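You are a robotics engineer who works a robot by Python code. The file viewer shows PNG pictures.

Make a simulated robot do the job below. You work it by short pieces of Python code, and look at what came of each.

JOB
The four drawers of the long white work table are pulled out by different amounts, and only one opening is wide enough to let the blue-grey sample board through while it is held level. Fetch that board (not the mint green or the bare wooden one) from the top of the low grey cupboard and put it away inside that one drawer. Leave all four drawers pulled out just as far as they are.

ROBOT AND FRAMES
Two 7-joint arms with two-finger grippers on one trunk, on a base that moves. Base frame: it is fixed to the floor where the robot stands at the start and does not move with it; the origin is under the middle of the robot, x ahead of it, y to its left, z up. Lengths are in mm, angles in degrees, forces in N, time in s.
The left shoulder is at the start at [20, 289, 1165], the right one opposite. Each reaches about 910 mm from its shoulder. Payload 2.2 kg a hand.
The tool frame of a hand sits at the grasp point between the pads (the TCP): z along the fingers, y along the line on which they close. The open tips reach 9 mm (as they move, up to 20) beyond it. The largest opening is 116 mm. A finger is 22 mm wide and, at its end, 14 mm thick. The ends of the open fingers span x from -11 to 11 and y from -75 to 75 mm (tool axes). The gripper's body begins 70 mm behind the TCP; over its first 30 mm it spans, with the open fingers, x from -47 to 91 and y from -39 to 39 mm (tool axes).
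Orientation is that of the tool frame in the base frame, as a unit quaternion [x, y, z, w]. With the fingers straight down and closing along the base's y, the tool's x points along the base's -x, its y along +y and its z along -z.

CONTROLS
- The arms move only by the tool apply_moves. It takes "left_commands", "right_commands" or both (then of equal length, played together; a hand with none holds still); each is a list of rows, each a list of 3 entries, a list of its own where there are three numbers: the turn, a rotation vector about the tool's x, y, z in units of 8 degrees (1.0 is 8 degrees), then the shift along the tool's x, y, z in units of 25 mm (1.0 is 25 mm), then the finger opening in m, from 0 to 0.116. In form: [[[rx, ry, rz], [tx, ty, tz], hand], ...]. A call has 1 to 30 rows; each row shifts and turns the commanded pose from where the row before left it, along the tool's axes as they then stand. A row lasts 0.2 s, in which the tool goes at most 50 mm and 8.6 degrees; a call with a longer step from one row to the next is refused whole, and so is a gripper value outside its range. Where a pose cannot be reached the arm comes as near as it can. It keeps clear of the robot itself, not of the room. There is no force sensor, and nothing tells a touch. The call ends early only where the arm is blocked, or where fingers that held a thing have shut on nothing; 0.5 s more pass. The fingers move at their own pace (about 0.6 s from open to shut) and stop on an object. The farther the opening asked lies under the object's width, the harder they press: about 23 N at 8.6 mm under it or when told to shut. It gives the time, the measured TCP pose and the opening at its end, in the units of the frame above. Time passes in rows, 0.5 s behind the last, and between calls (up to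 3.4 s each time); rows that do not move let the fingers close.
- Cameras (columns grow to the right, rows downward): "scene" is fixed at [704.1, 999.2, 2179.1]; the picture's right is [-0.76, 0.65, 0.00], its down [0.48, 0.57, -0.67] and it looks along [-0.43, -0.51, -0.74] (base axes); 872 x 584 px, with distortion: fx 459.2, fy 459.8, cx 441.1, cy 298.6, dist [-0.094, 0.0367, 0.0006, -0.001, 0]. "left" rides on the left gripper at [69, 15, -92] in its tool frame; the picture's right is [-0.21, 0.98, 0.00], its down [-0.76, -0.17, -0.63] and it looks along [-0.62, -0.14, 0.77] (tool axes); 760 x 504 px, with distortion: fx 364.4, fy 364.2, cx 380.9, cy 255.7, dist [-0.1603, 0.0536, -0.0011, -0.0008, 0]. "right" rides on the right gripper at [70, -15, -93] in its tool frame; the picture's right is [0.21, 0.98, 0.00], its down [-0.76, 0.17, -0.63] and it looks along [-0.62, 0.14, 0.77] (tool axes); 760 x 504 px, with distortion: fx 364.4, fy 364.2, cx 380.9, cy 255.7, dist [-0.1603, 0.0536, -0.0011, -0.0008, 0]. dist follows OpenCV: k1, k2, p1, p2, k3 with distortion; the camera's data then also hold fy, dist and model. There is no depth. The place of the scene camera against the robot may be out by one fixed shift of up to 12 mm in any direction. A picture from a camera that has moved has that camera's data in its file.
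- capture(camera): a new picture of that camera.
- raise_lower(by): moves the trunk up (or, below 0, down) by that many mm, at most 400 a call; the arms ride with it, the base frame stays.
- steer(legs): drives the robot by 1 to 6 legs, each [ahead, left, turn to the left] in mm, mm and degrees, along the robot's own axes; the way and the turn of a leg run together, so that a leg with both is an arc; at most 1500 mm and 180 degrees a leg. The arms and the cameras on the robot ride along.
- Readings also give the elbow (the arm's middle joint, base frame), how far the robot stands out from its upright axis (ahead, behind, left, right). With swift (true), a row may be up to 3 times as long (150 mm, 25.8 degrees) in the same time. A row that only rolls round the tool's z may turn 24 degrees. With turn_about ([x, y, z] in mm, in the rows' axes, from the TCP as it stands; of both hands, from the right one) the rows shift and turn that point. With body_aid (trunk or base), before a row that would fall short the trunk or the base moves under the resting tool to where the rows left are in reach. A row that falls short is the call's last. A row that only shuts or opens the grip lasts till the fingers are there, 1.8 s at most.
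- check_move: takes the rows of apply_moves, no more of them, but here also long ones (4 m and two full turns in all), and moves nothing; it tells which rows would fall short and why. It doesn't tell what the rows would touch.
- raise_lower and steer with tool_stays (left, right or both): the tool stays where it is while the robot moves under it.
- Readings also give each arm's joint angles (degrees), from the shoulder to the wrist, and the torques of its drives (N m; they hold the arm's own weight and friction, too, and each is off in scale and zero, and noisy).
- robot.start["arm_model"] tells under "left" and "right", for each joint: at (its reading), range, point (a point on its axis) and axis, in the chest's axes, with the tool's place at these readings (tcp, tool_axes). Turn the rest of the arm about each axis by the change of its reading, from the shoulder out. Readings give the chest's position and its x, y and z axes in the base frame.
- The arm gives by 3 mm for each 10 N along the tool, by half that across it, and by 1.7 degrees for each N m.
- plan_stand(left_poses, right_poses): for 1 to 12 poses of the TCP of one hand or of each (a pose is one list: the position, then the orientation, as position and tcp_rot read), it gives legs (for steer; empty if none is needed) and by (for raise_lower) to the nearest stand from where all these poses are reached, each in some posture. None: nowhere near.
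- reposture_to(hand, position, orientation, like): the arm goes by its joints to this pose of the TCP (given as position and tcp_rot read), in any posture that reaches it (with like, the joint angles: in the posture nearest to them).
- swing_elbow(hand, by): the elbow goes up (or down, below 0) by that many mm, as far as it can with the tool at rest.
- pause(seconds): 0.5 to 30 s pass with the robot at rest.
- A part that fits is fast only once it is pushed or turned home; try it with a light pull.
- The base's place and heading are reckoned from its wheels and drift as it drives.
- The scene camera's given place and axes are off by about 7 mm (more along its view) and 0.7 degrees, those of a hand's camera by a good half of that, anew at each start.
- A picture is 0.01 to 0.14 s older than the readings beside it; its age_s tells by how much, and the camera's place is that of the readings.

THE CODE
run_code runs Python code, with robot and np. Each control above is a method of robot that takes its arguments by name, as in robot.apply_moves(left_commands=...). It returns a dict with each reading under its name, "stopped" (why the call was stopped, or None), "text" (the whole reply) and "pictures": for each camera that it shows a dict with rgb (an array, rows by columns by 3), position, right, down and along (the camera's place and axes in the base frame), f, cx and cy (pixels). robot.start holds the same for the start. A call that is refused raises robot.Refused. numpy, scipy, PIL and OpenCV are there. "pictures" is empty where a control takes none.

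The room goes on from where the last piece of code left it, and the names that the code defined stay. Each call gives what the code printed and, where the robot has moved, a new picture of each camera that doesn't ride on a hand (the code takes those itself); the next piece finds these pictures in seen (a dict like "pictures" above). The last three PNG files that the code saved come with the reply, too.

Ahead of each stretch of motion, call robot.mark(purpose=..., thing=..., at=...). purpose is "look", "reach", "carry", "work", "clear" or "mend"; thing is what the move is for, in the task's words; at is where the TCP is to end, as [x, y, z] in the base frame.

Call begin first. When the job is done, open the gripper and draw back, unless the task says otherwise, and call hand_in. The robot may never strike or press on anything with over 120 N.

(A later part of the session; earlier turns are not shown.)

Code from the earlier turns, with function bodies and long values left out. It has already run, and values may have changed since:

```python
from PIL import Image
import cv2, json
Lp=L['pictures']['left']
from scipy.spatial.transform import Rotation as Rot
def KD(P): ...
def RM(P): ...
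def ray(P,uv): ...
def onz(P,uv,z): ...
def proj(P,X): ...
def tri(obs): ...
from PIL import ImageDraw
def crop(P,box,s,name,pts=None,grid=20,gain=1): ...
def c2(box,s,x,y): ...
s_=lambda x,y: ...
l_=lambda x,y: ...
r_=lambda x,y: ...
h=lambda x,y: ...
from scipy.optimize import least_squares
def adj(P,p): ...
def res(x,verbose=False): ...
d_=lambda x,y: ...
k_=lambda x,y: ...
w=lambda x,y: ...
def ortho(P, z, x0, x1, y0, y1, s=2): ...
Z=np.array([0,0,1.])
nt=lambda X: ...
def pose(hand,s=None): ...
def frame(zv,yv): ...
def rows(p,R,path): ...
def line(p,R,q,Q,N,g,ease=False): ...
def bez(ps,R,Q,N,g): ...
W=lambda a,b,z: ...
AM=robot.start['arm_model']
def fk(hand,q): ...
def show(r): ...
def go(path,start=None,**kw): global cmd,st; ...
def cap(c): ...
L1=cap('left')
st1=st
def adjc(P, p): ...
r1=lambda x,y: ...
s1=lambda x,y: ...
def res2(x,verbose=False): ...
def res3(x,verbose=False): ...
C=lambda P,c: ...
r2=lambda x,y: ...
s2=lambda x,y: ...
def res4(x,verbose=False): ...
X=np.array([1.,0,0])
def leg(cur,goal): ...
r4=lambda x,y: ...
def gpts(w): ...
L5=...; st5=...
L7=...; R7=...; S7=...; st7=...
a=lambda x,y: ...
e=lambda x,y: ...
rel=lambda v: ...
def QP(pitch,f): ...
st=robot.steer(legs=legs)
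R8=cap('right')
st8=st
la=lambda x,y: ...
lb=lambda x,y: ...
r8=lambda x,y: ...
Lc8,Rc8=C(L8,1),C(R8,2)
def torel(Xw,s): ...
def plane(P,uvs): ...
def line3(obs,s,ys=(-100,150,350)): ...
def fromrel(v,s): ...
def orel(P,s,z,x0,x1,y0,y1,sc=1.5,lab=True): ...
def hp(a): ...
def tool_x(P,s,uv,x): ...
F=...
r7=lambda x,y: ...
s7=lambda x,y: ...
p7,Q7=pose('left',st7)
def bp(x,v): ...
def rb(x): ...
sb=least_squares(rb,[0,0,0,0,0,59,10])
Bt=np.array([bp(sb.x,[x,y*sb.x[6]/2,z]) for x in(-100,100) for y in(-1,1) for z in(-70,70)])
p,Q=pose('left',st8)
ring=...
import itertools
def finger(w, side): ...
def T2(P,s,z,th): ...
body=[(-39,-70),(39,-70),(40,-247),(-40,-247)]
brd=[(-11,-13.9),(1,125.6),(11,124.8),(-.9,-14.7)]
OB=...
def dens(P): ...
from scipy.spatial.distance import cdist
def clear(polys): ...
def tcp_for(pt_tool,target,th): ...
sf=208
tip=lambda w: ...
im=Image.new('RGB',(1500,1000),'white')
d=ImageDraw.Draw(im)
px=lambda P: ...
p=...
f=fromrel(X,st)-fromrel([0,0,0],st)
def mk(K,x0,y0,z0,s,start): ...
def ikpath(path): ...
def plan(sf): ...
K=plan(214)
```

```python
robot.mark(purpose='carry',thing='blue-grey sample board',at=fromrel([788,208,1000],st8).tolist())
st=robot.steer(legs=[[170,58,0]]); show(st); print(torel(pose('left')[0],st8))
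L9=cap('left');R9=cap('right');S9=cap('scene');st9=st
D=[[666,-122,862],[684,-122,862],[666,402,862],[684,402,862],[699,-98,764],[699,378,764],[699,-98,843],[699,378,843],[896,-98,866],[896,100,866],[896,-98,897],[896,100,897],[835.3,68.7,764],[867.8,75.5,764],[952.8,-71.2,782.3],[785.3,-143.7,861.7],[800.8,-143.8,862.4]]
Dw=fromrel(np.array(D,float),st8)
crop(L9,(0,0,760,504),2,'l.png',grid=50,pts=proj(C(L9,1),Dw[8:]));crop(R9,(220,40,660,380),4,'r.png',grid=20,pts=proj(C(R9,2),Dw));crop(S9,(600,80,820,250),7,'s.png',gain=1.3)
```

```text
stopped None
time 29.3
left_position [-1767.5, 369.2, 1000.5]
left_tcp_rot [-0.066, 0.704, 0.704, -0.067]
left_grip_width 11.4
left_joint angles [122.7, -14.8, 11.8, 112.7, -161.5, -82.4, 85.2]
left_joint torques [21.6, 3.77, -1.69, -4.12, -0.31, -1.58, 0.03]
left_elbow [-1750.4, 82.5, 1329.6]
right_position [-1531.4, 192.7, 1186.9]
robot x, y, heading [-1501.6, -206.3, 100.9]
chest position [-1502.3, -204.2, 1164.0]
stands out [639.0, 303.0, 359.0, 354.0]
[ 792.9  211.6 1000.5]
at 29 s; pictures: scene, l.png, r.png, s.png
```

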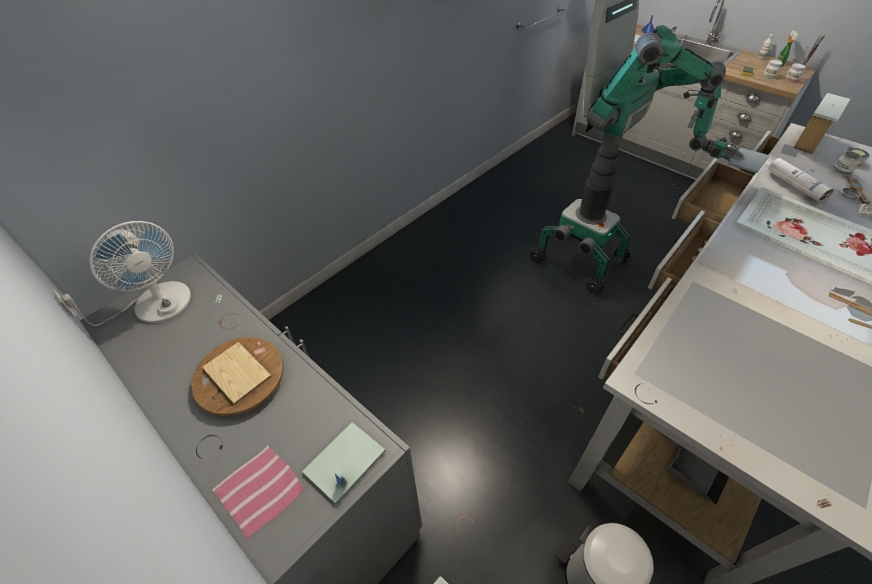

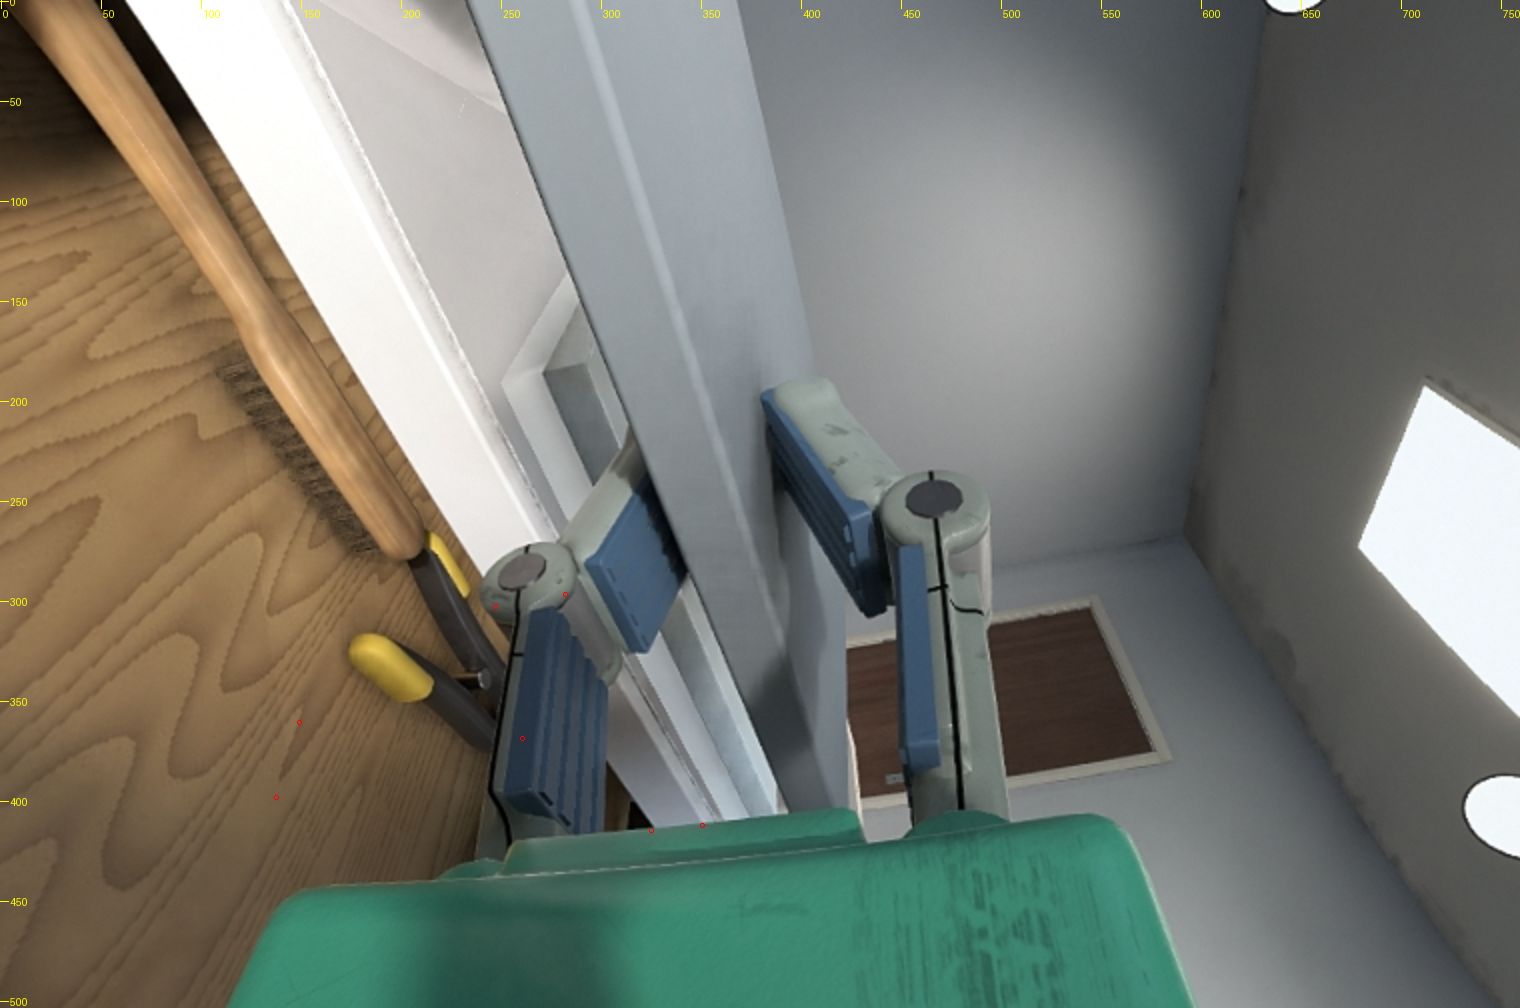

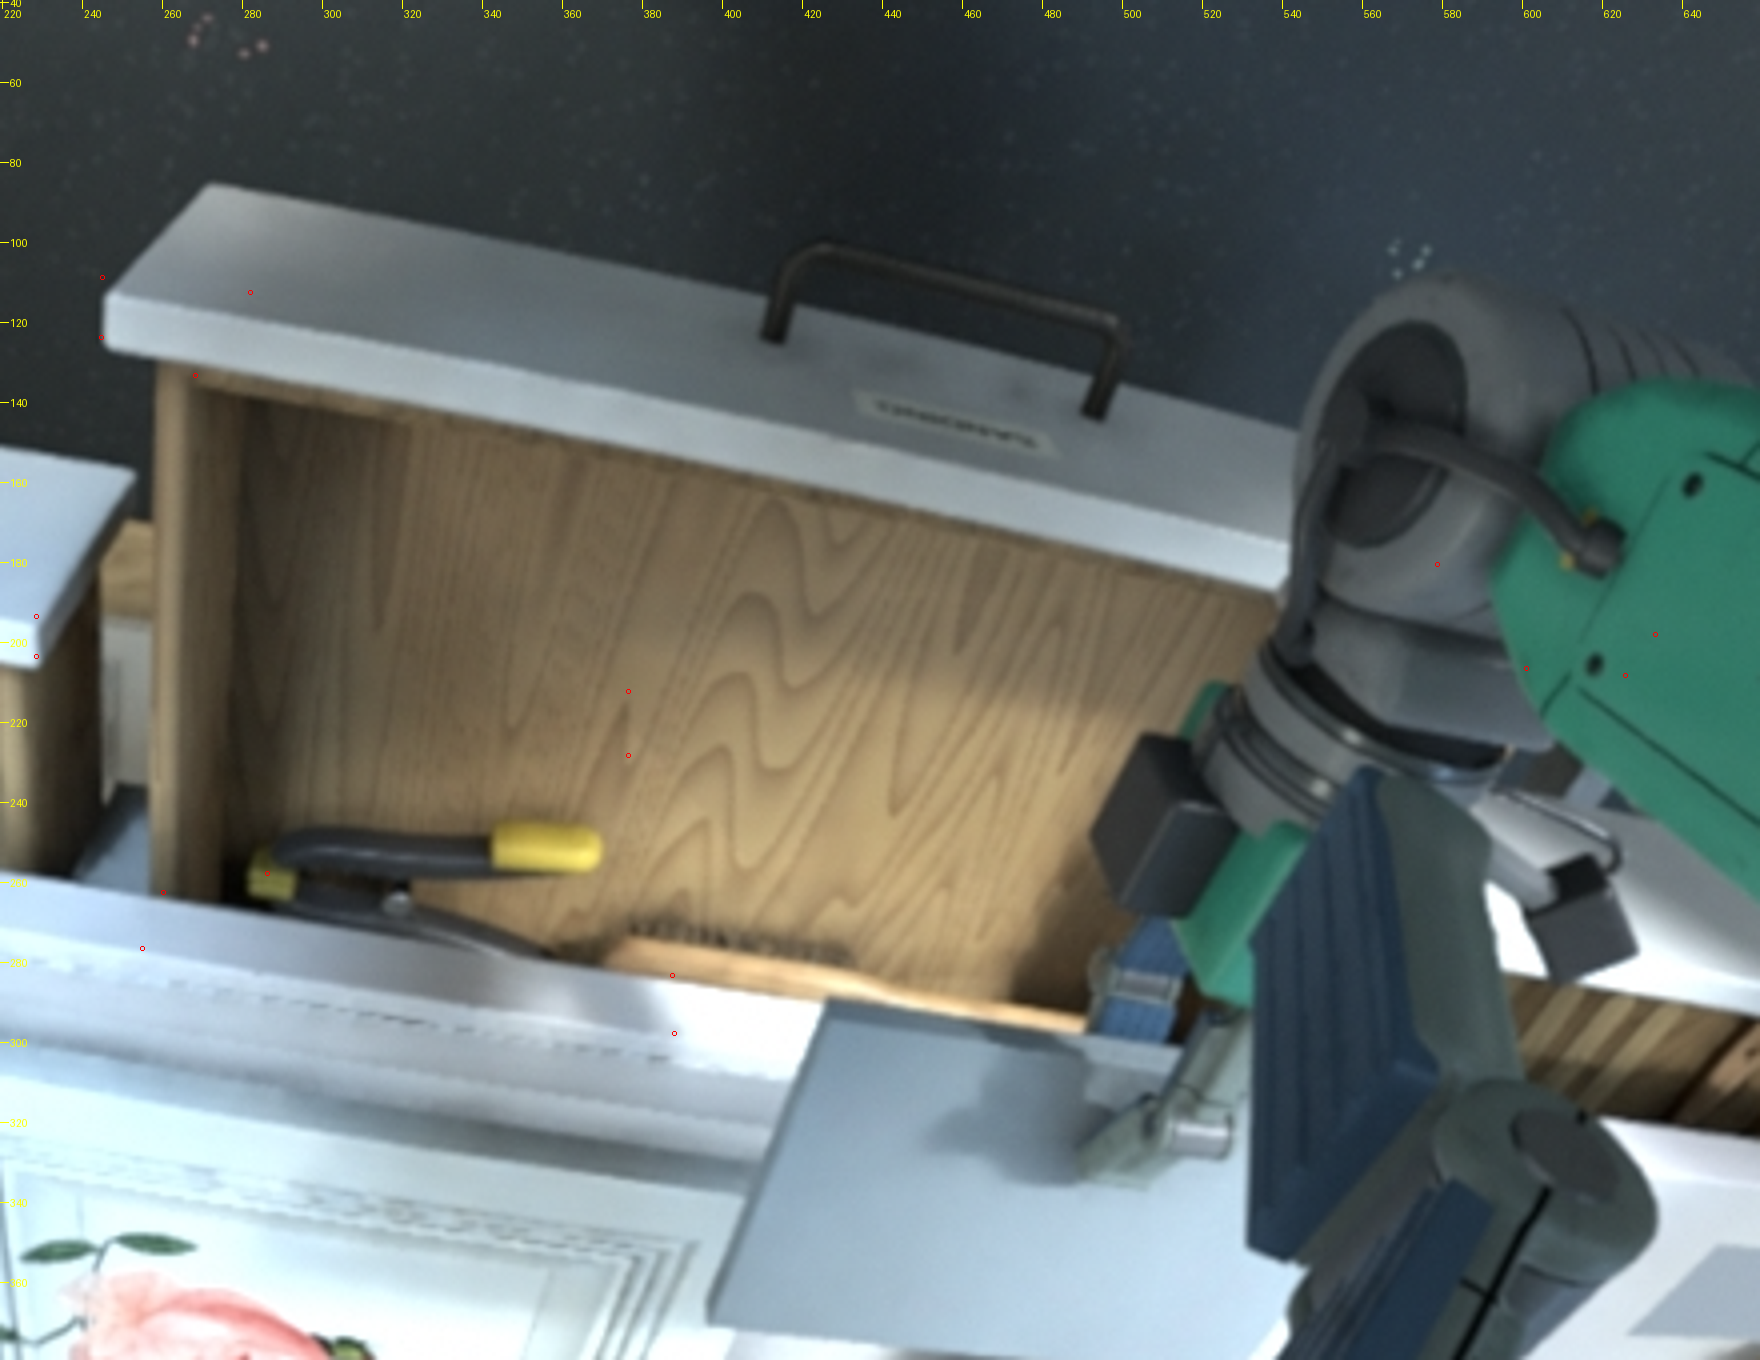

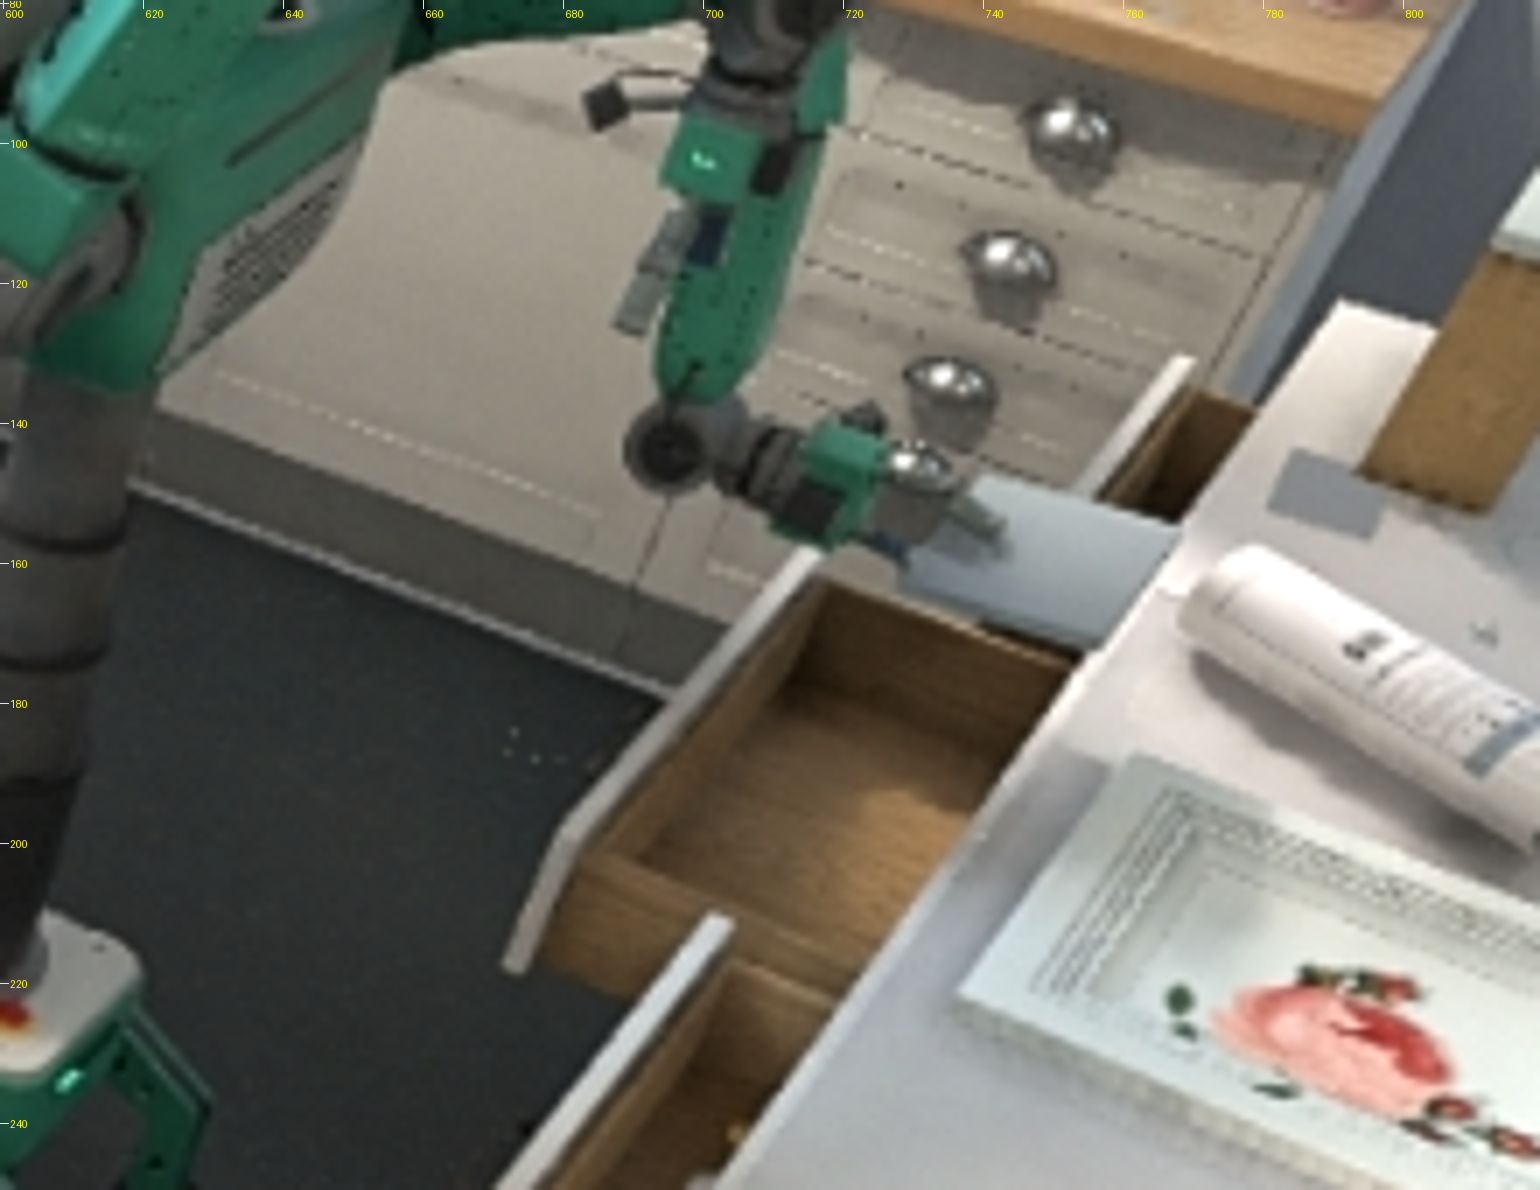

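```python
r9=lambda x,y:c2((220,40),4,x,y);Lc9,Rc9=C(L9,1),C(R9,2)
for z in (758,761,764,767,770):
    A=hp(orel(Lc9,st8,z,810,925,80,200,2,False));Bq=hp(orel(Rc9,st8,z,820,915,90,190,2,False))
    m=cv2.matchTemplate(A,Bq,cv2.TM_CCOEFF_NORMED);i=np.unravel_index(m.argmax(),m.shape);print(z,m.max(),(np.array(i)-20)/2)
for nm,P,uvs,z in [('front in',Rc9,[r9(106,347),r9(700,468),r9(1270,589)],862),('front out',Rc9,[r9(106,293),r9(1280,545)],862),('inner',Rc9,[r9(195,388),r9(1000,545)],843),('tab',Lc9,[h(126,0),h(330,322),h(478,574)],866),('tab',Rc9,[r9(0,868),r9(400,930),r9(820,1000)],866),('tabtop',Lc9,[h(262,0),h(510,520)],897),('bristle',Lc9,[h(216,372),h(352,553)],770),('bristle',Rc9,[r9(640,922),r9(840,946)],770),('stapler',Rc9,[r9(600,845),r9(580,825)],780)]:
    print(nm,[torel(onz(P,u,z),st8) for u in uvs])
Image.fromarray(np.hstack([orel(P,st8,764,650,1050,-150,400,1.7) for P in(Lc9,Rc9)])).save('l.png')
```

```text
758 0.80079615 [-1.5  4. ]
761 0.7971034 [-1.5  1.5]
764 0.78430796 [-1.5 -1. ]
767 0.76523674 [-1.5 -3.5]
770 0.7453623 [-1.5 -6. ]
front in [array([ 686.8, -120.6,  862. ]), array([688.8,  59.5, 862. ]), array([685.6, 253.3, 862. ])]
front out [array([ 670.4, -120.9,  862. ]), array([669.9, 248.9, 862. ])]
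inner [array([703.3, -97.9, 843. ]), array([700.8, 166.1, 843. ])]
tab [array([899.6, 314. , 866. ]), array([901.9, 225.4, 866. ]), array([898.1, 116.6, 866. ])]
tab [array([ 897.5, -160.8,  866. ]), array([895. ,  -7.4, 866. ]), array([896.4, 160.7, 866. ])]
tabtop [array([901.8, 306.8, 897. ]), array([888.5, 146.4, 897. ])]
bristle [array([948.2, 205.4, 770. ]), array([949.6, 100.3, 770. ])]
bristle [array([955.7, 100.2, 770. ]), array([950.2, 196.7, 770. ])]
stapler [array([906.2,  71.2, 780. ]), array([897.1,  60.5, 780. ])]
at 29 s; pictures: l.png
```

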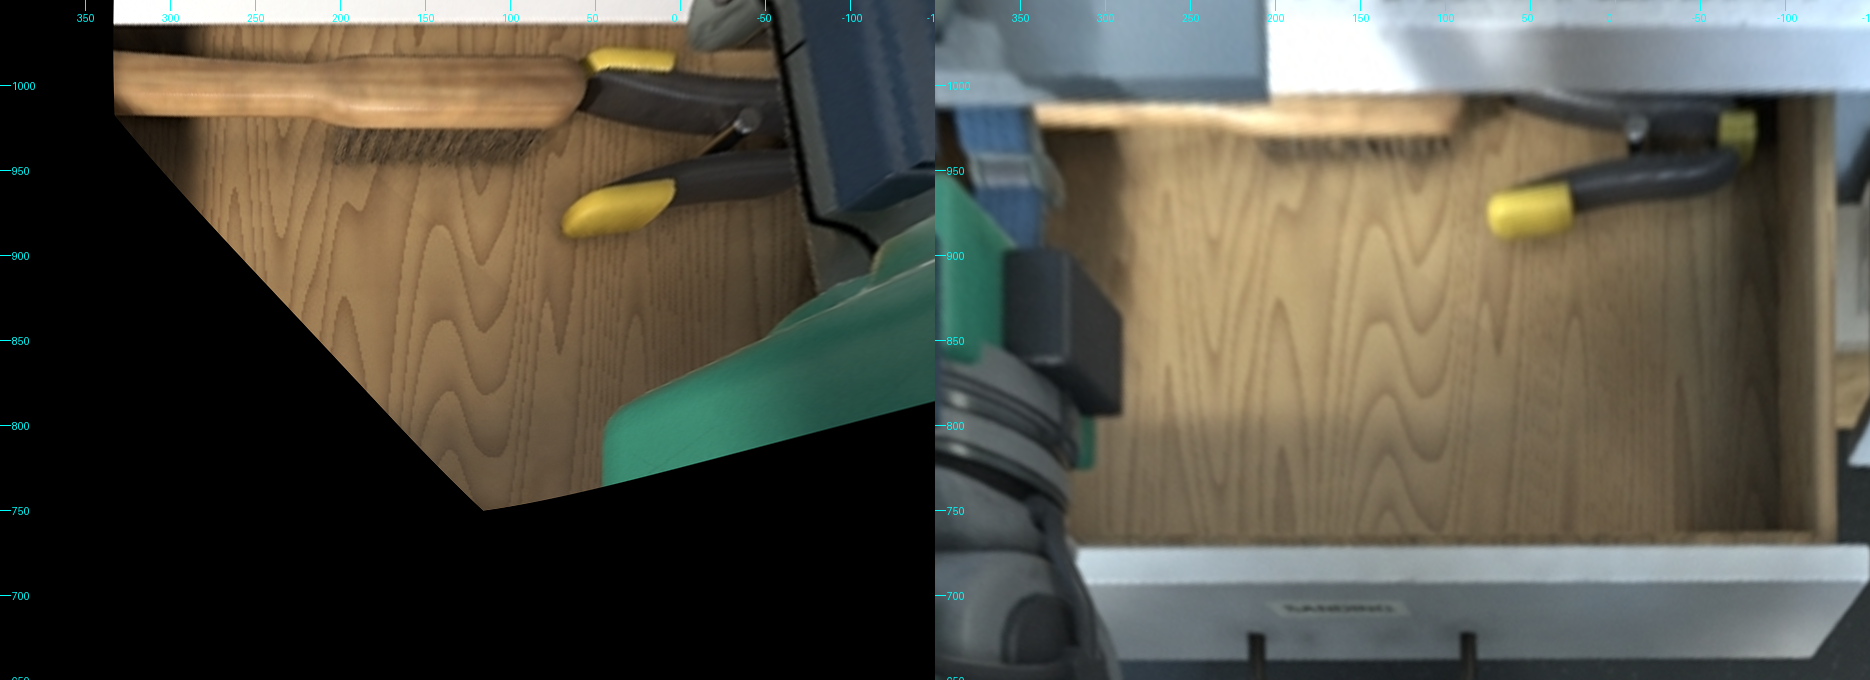

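```python
from scipy.interpolate import PchipInterpolator
x0,y0,z0=702,207,763
f=fromrel(X,st8)-fromrel([0,0,0],st8)
P3=lambda s,z:fromrel([x0+s,y0,z0+z],st8)
def now():
    p,R=pose('left');v=torel(p,st8);zv=R.apply(Z);return np.array([v[0]-x0,v[2]-z0,np.degrees(np.arctan2(-zv[2],zv@f)),v[1]])
sf=218
k0=now();print(k0)
KK=np.array([k0,[*tcp_for(brd[1],(190,200),17),17,209],[*tcp_for(brd[1],(172,135),32),32,y0],[*tcp_for(brd[1],(172,85),40),40,y0],[*tcp_for(brd[1],(sf-12,28),40),40,y0],[*tcp_for(brd[1],(sf-2,10),40),40,y0]])
sp=PchipInterpolator([0,3.5,6.5,9,12,14],KK)(np.arange(1,15))
for s,z,th,yy in sp: print(np.array([s,z,th]),clear([T2(P,s,z,th) for P in(body,finger(0,1),finger(0,-1),brd)]))
path=[(fromrel([x0+s,yy,z0+z],st8),QP(th,f),0.) for s,z,th,yy in sp]
ck=robot.check_move(left_commands=rows(*pose('left'),path))['text'];print(ck)
if ck.startswith('every'):
    robot.mark(purpose='carry',thing='blue-grey sample board',at=P3(118,47).tolist())
    go(path); print(now())
    L10=cap('left');R10=cap('right');S10=cap('scene');st10=st
    p,R=pose('left');B=p+R.apply(Bt)
    crop(L10,(0,0,760,504),2,'l.png',grid=50);crop(R10,(320,80,620,320),5,'r.png',pts=proj(C(R10,2),B));crop(S10,(650,110,790,230),10,'s.png',gain=1.3)
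```

```text
[ 90.9 237.5  -0.  211.6]
[ 82.8 237.4   4.8] {'front': 108, 'table': 94, 'brush': 212}
[ 76.  236.9   9.6] {'front': 113, 'table': 83, 'brush': 203}
[ 71.1 236.2  14.5] {'front': 118, 'table': 72, 'brush': 194}
[ 68.4 233.7  19.6] {'front': 116, 'table': 59, 'brush': 183}
[ 66.4 222.7  24.9] {'front': 107, 'table': 40, 'brush': 164}
[ 65.1 207.7  29.9] {'front': 95, 'table': 25, 'brush': 144}
[ 65.5 194.2  34.1] {'front': 85, 'table': 22, 'brush': 128}
[ 69.4 180.3  38.1] {'front': 77, 'table': 23, 'brush': 112}
[ 75.1 165.   40. ] {'front': 69, 'table': 21, 'brush': 96}
[ 85.1 145.6  40. ] {'front': 65, 'table': 28, 'brush': 76}
[ 98.6 124.4  40. ] {'front': 54, 'table': 38, 'brush': 52}
[109.1 108.   40. ] {'front': 48, 'table': 45, 'brush': 34}
[115.2  97.2  40. ] {'front': 44, 'table': 51, 'brush': 24}
[119.1  90.   40. ] {'front': 41, 'table': 54, 'brush': 19}
every row is in reach
stopped None
time 32.5
left_position [-1767.4, 398.8, 850.8]
left_tcp_rot [-0.088, 0.902, 0.421, -0.04]
left_grip_width 11.4
left_joint angles [115.1, -8.5, 14.3, 95.9, -150.7, -35.5, 67.0]
left_joint torques [23.64, 2.07, -0.31, -5.19, -0.59, -1.27, 0.13]
left_elbow [-1793.4, 103.6, 1289.5]
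right_position [-1530.0, 191.9, 1187.9]
robot x, y, heading [-1501.4, -206.3, 100.9]
chest position [-1501.5, -203.5, 1164.6]
stands out [672.0, 303.0, 354.0, 354.0]
err [ 1.   1.  -2.2] [ 0.1 -0.1  0.1]
[120.   87.8  40.  205.8]
at 33 s; pictures: scene, l.png, r.png, s.png
```

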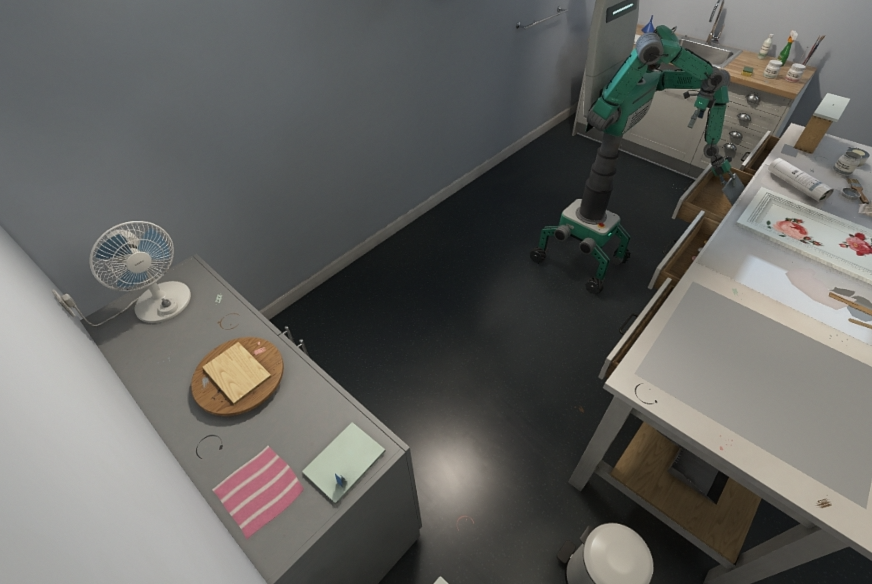

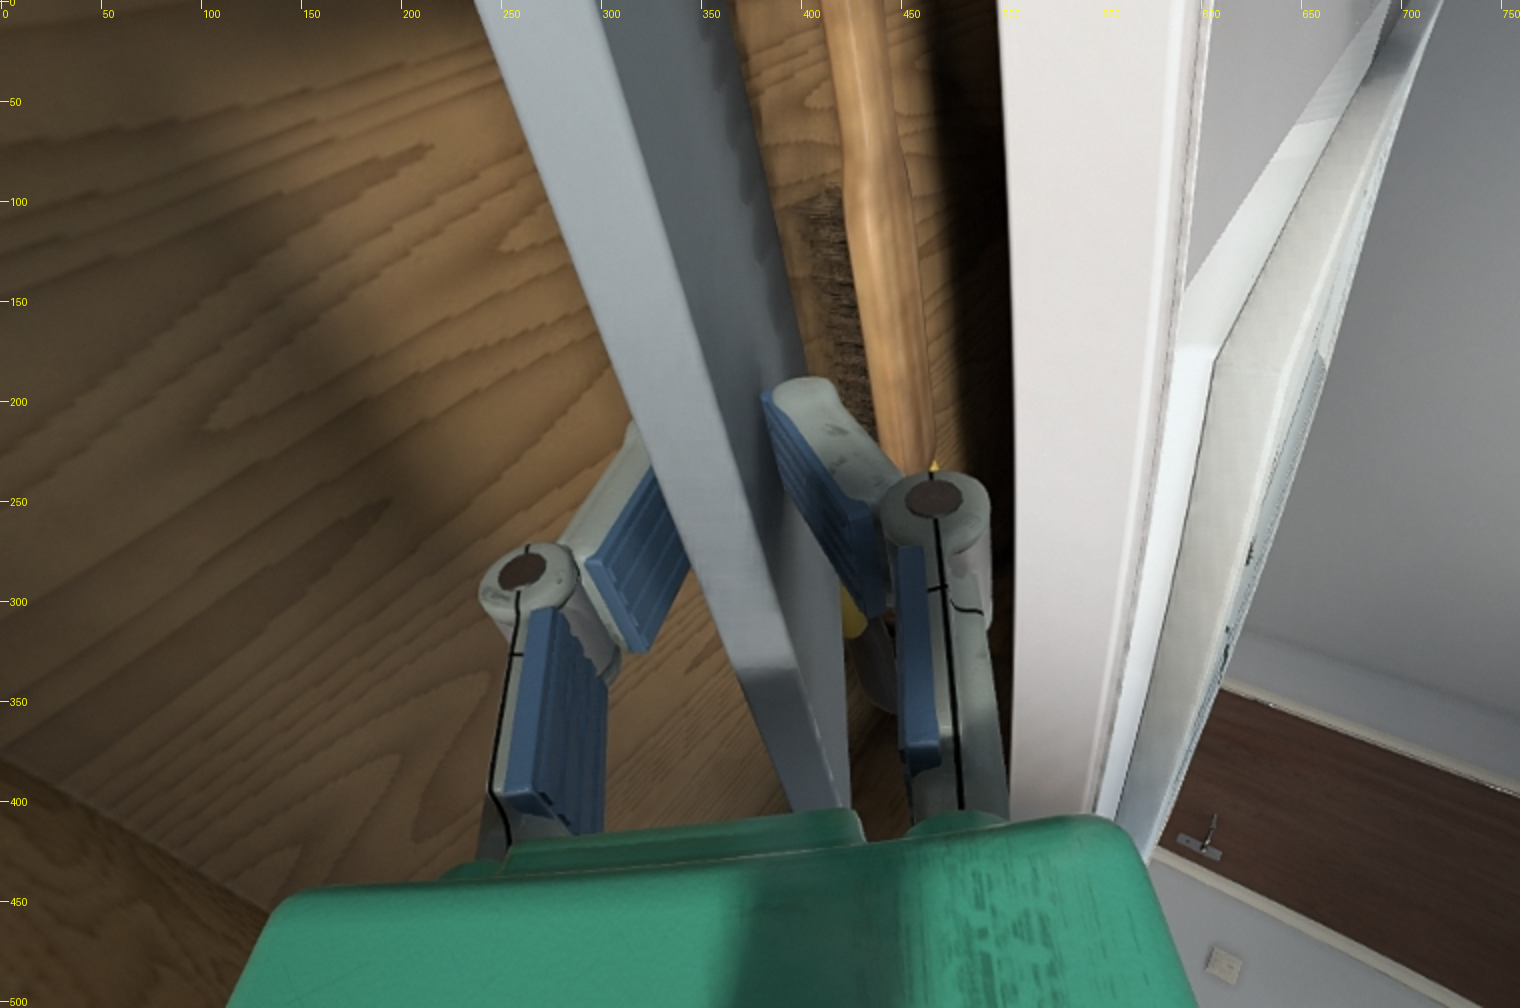

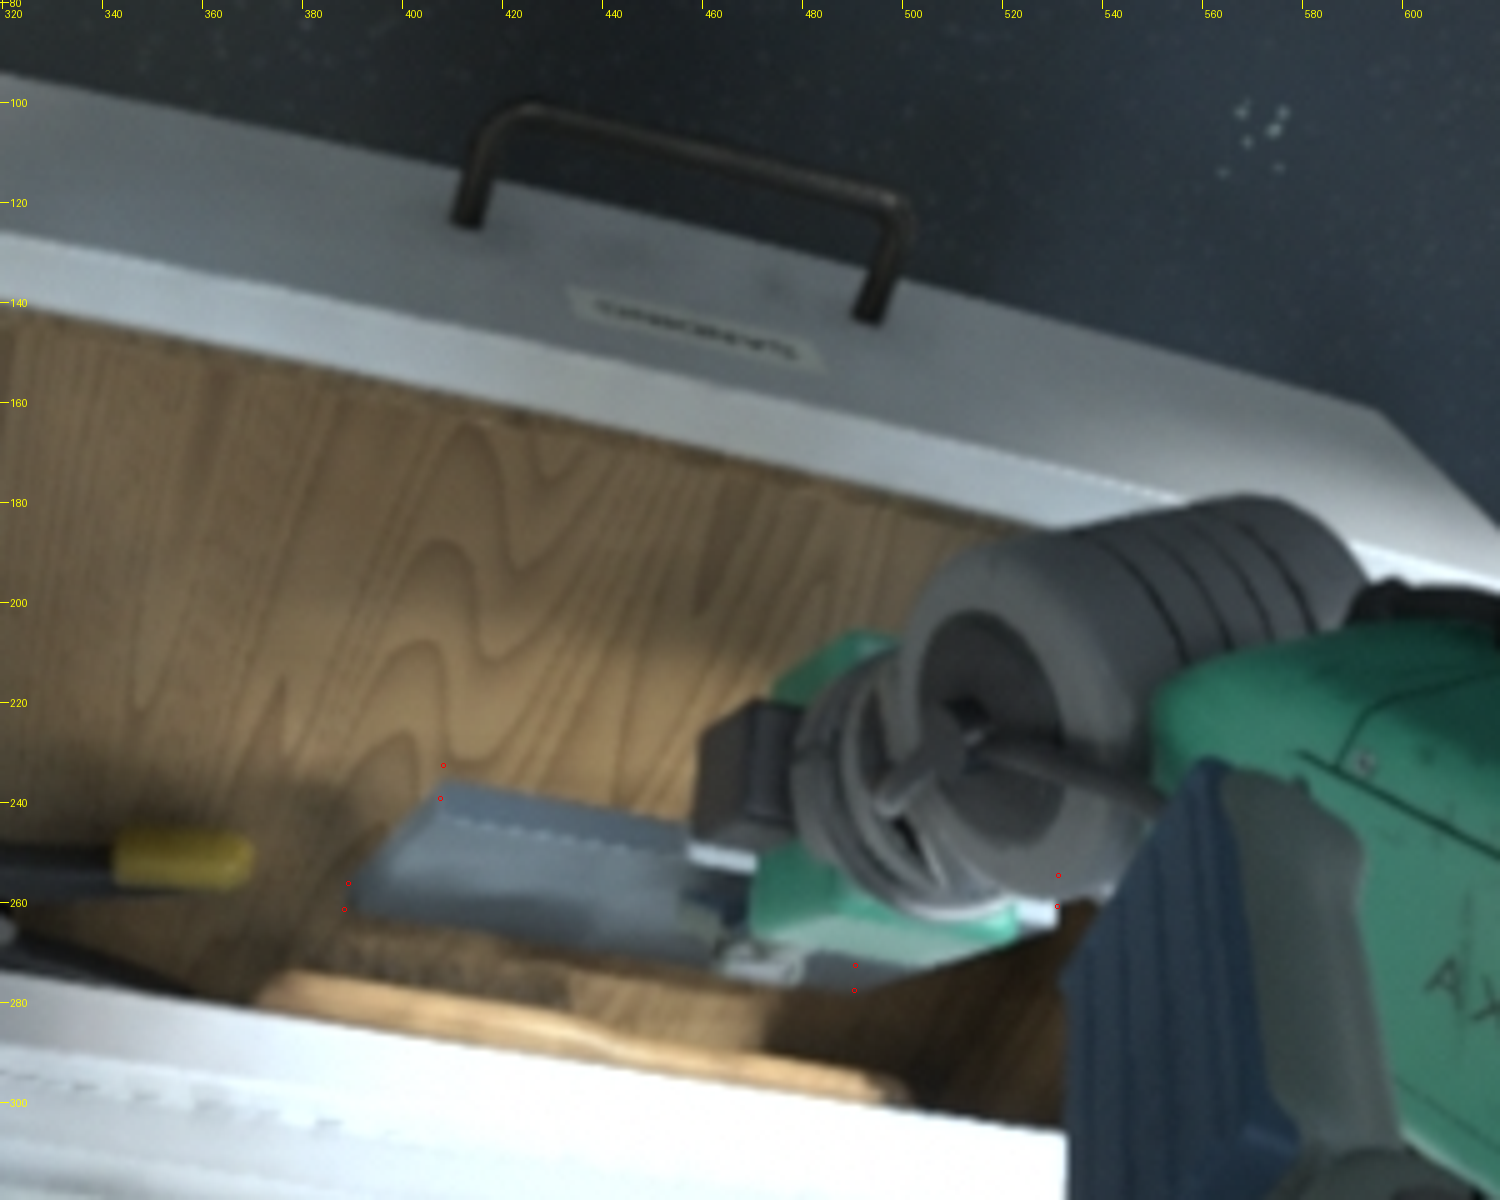

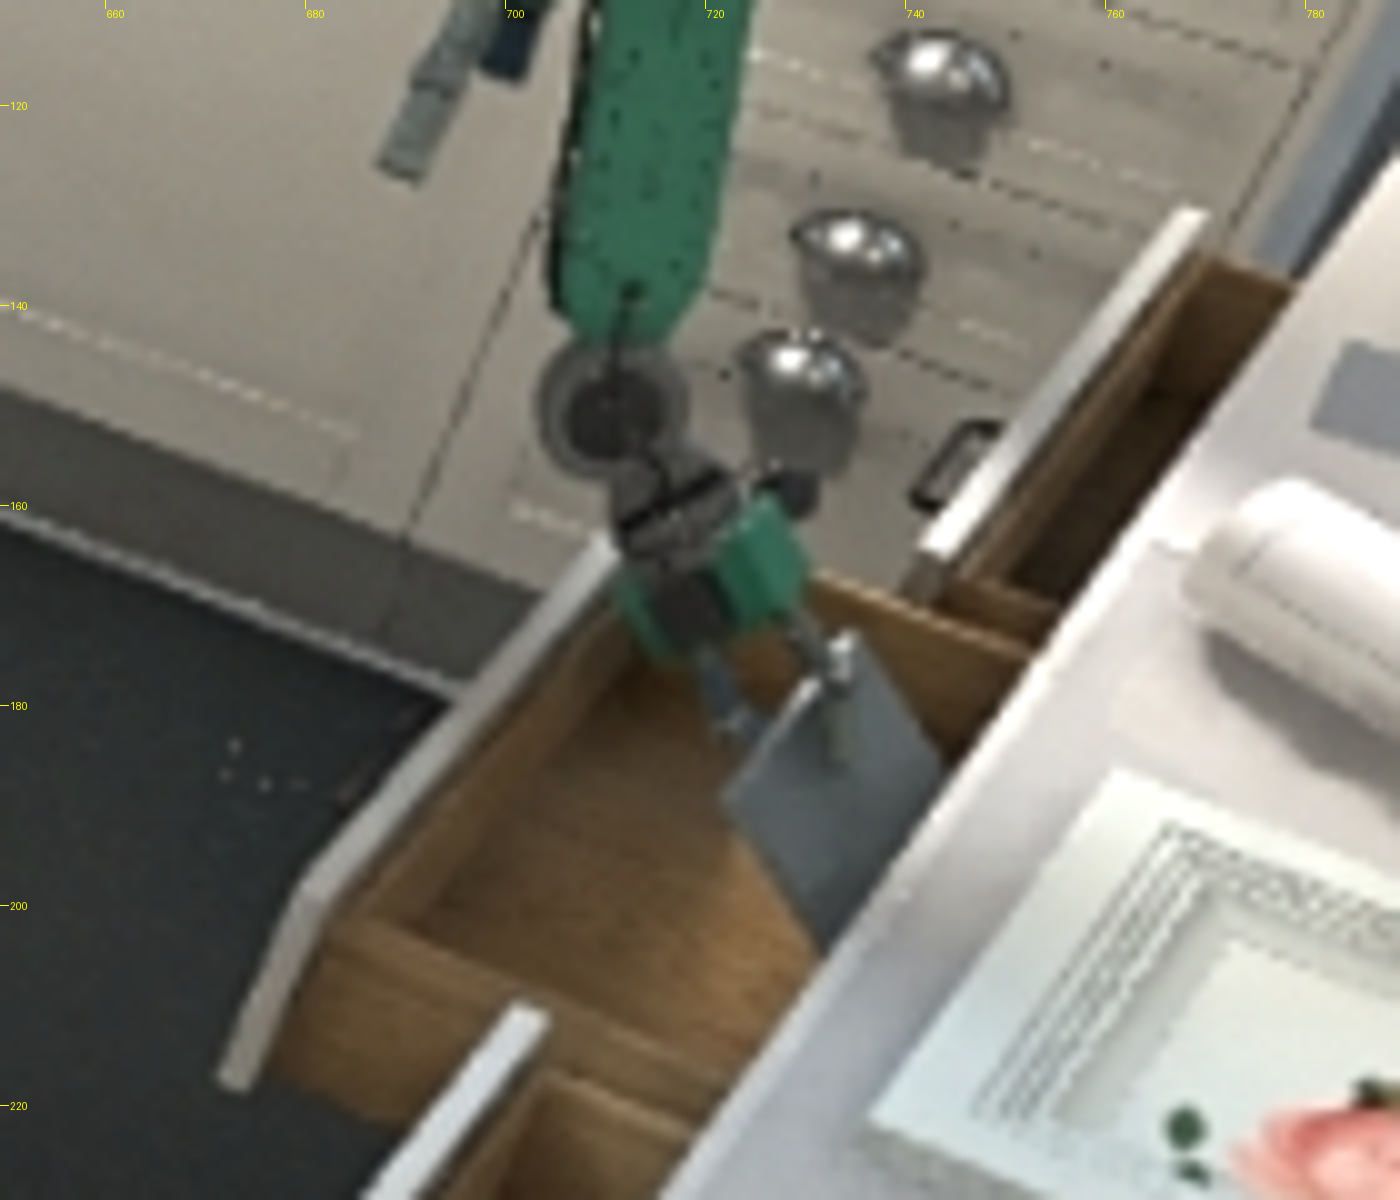

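```python
for z in (758,761,764,767):
    A=hp(orel(C(L10,1),st8,z,750,840,110,230,2,False));out=[]
    Bq=hp(orel(Rc9,st8,z,760,830,120,220,2,False))
    m=cv2.matchTemplate(A,Bq,cv2.TM_CCOEFF_NORMED);i=np.unravel_index(m.argmax(),m.shape);print(z,m.max(),(np.array(i)-20)/2)
print('wall foot',[torel(onz(C(L10,1),h(*u),763),st8) for u in[(0,755),(265,925)]])
k0=now()
kb=[*tcp_for(tip(11.4),(sf-107*np.cos(np.radians(27)),107*np.sin(np.radians(27))),42),42,k0[3]]
KK=np.array([k0,[121,81,40,k0[3]],kb]);sp=PchipInterpolator([0,2,5],KK)(np.arange(1,6));print(sp)
path=[(fromrel([x0+s,yy,z0+z],st8),QP(th,f),0.) for s,z,th,yy in sp]
ck=robot.check_move(left_commands=rows(*pose('left'),path))['text'];print(ck)
if ck.startswith('every'):
    go(path); print(now())
    L11=cap('left');R11=cap('right');S11=cap('scene');st11=st
    crop(L11,(0,0,760,504),2,'l.png',grid=50);crop(R11,(320,80,620,320),5,'r.png');crop(S11,(650,110,790,230),10,'s.png',gain=1.3)
```

```text
758 0.18350224 [-8.   2.5]
761 0.2018155 [  1. -10.]
764 0.16412649 [10. -2.]
767 0.18737496 [10.  -4.5]
wall foot [array([705.7, 202. , 763. ]), array([702.7, 125.1, 763. ])]
[[120.9  84.6  40.  205.8]
 [121.   81.   40.  205.8]
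 [120.1  77.   40.3 205.8]
 [117.7  72.6  41.  205.8]
 [114.1  67.8  42.  205.8]]
every row is in reach
stopped None
time 33.9
left_position [-1765.5, 392.3, 832.1]
left_tcp_rot [-0.086, 0.909, 0.407, -0.036]
left_grip_width 11.4
left_joint angles [113.1, -8.2, 14.3, 95.0, -151.1, -34.7, 66.6]
left_joint torques [21.48, 1.96, -0.15, -4.28, -0.38, -0.55, -0.07]
left_elbow [-1795.1, 101.8, 1281.3]
right_position [-1529.9, 191.5, 1188.1]
robot x, y, heading [-1501.4, -206.3, 100.9]
chest position [-1501.4, -204.0, 1164.6]
stands out [666.0, 303.0, 354.0, 354.0]
err [ 0.8 -0.7  1.3] [ 0.3 -0.2 -0.3]
[113.2  69.1  41.8 205.2]
at 34 s; pictures: scene, l.png, r.png, s.png
```

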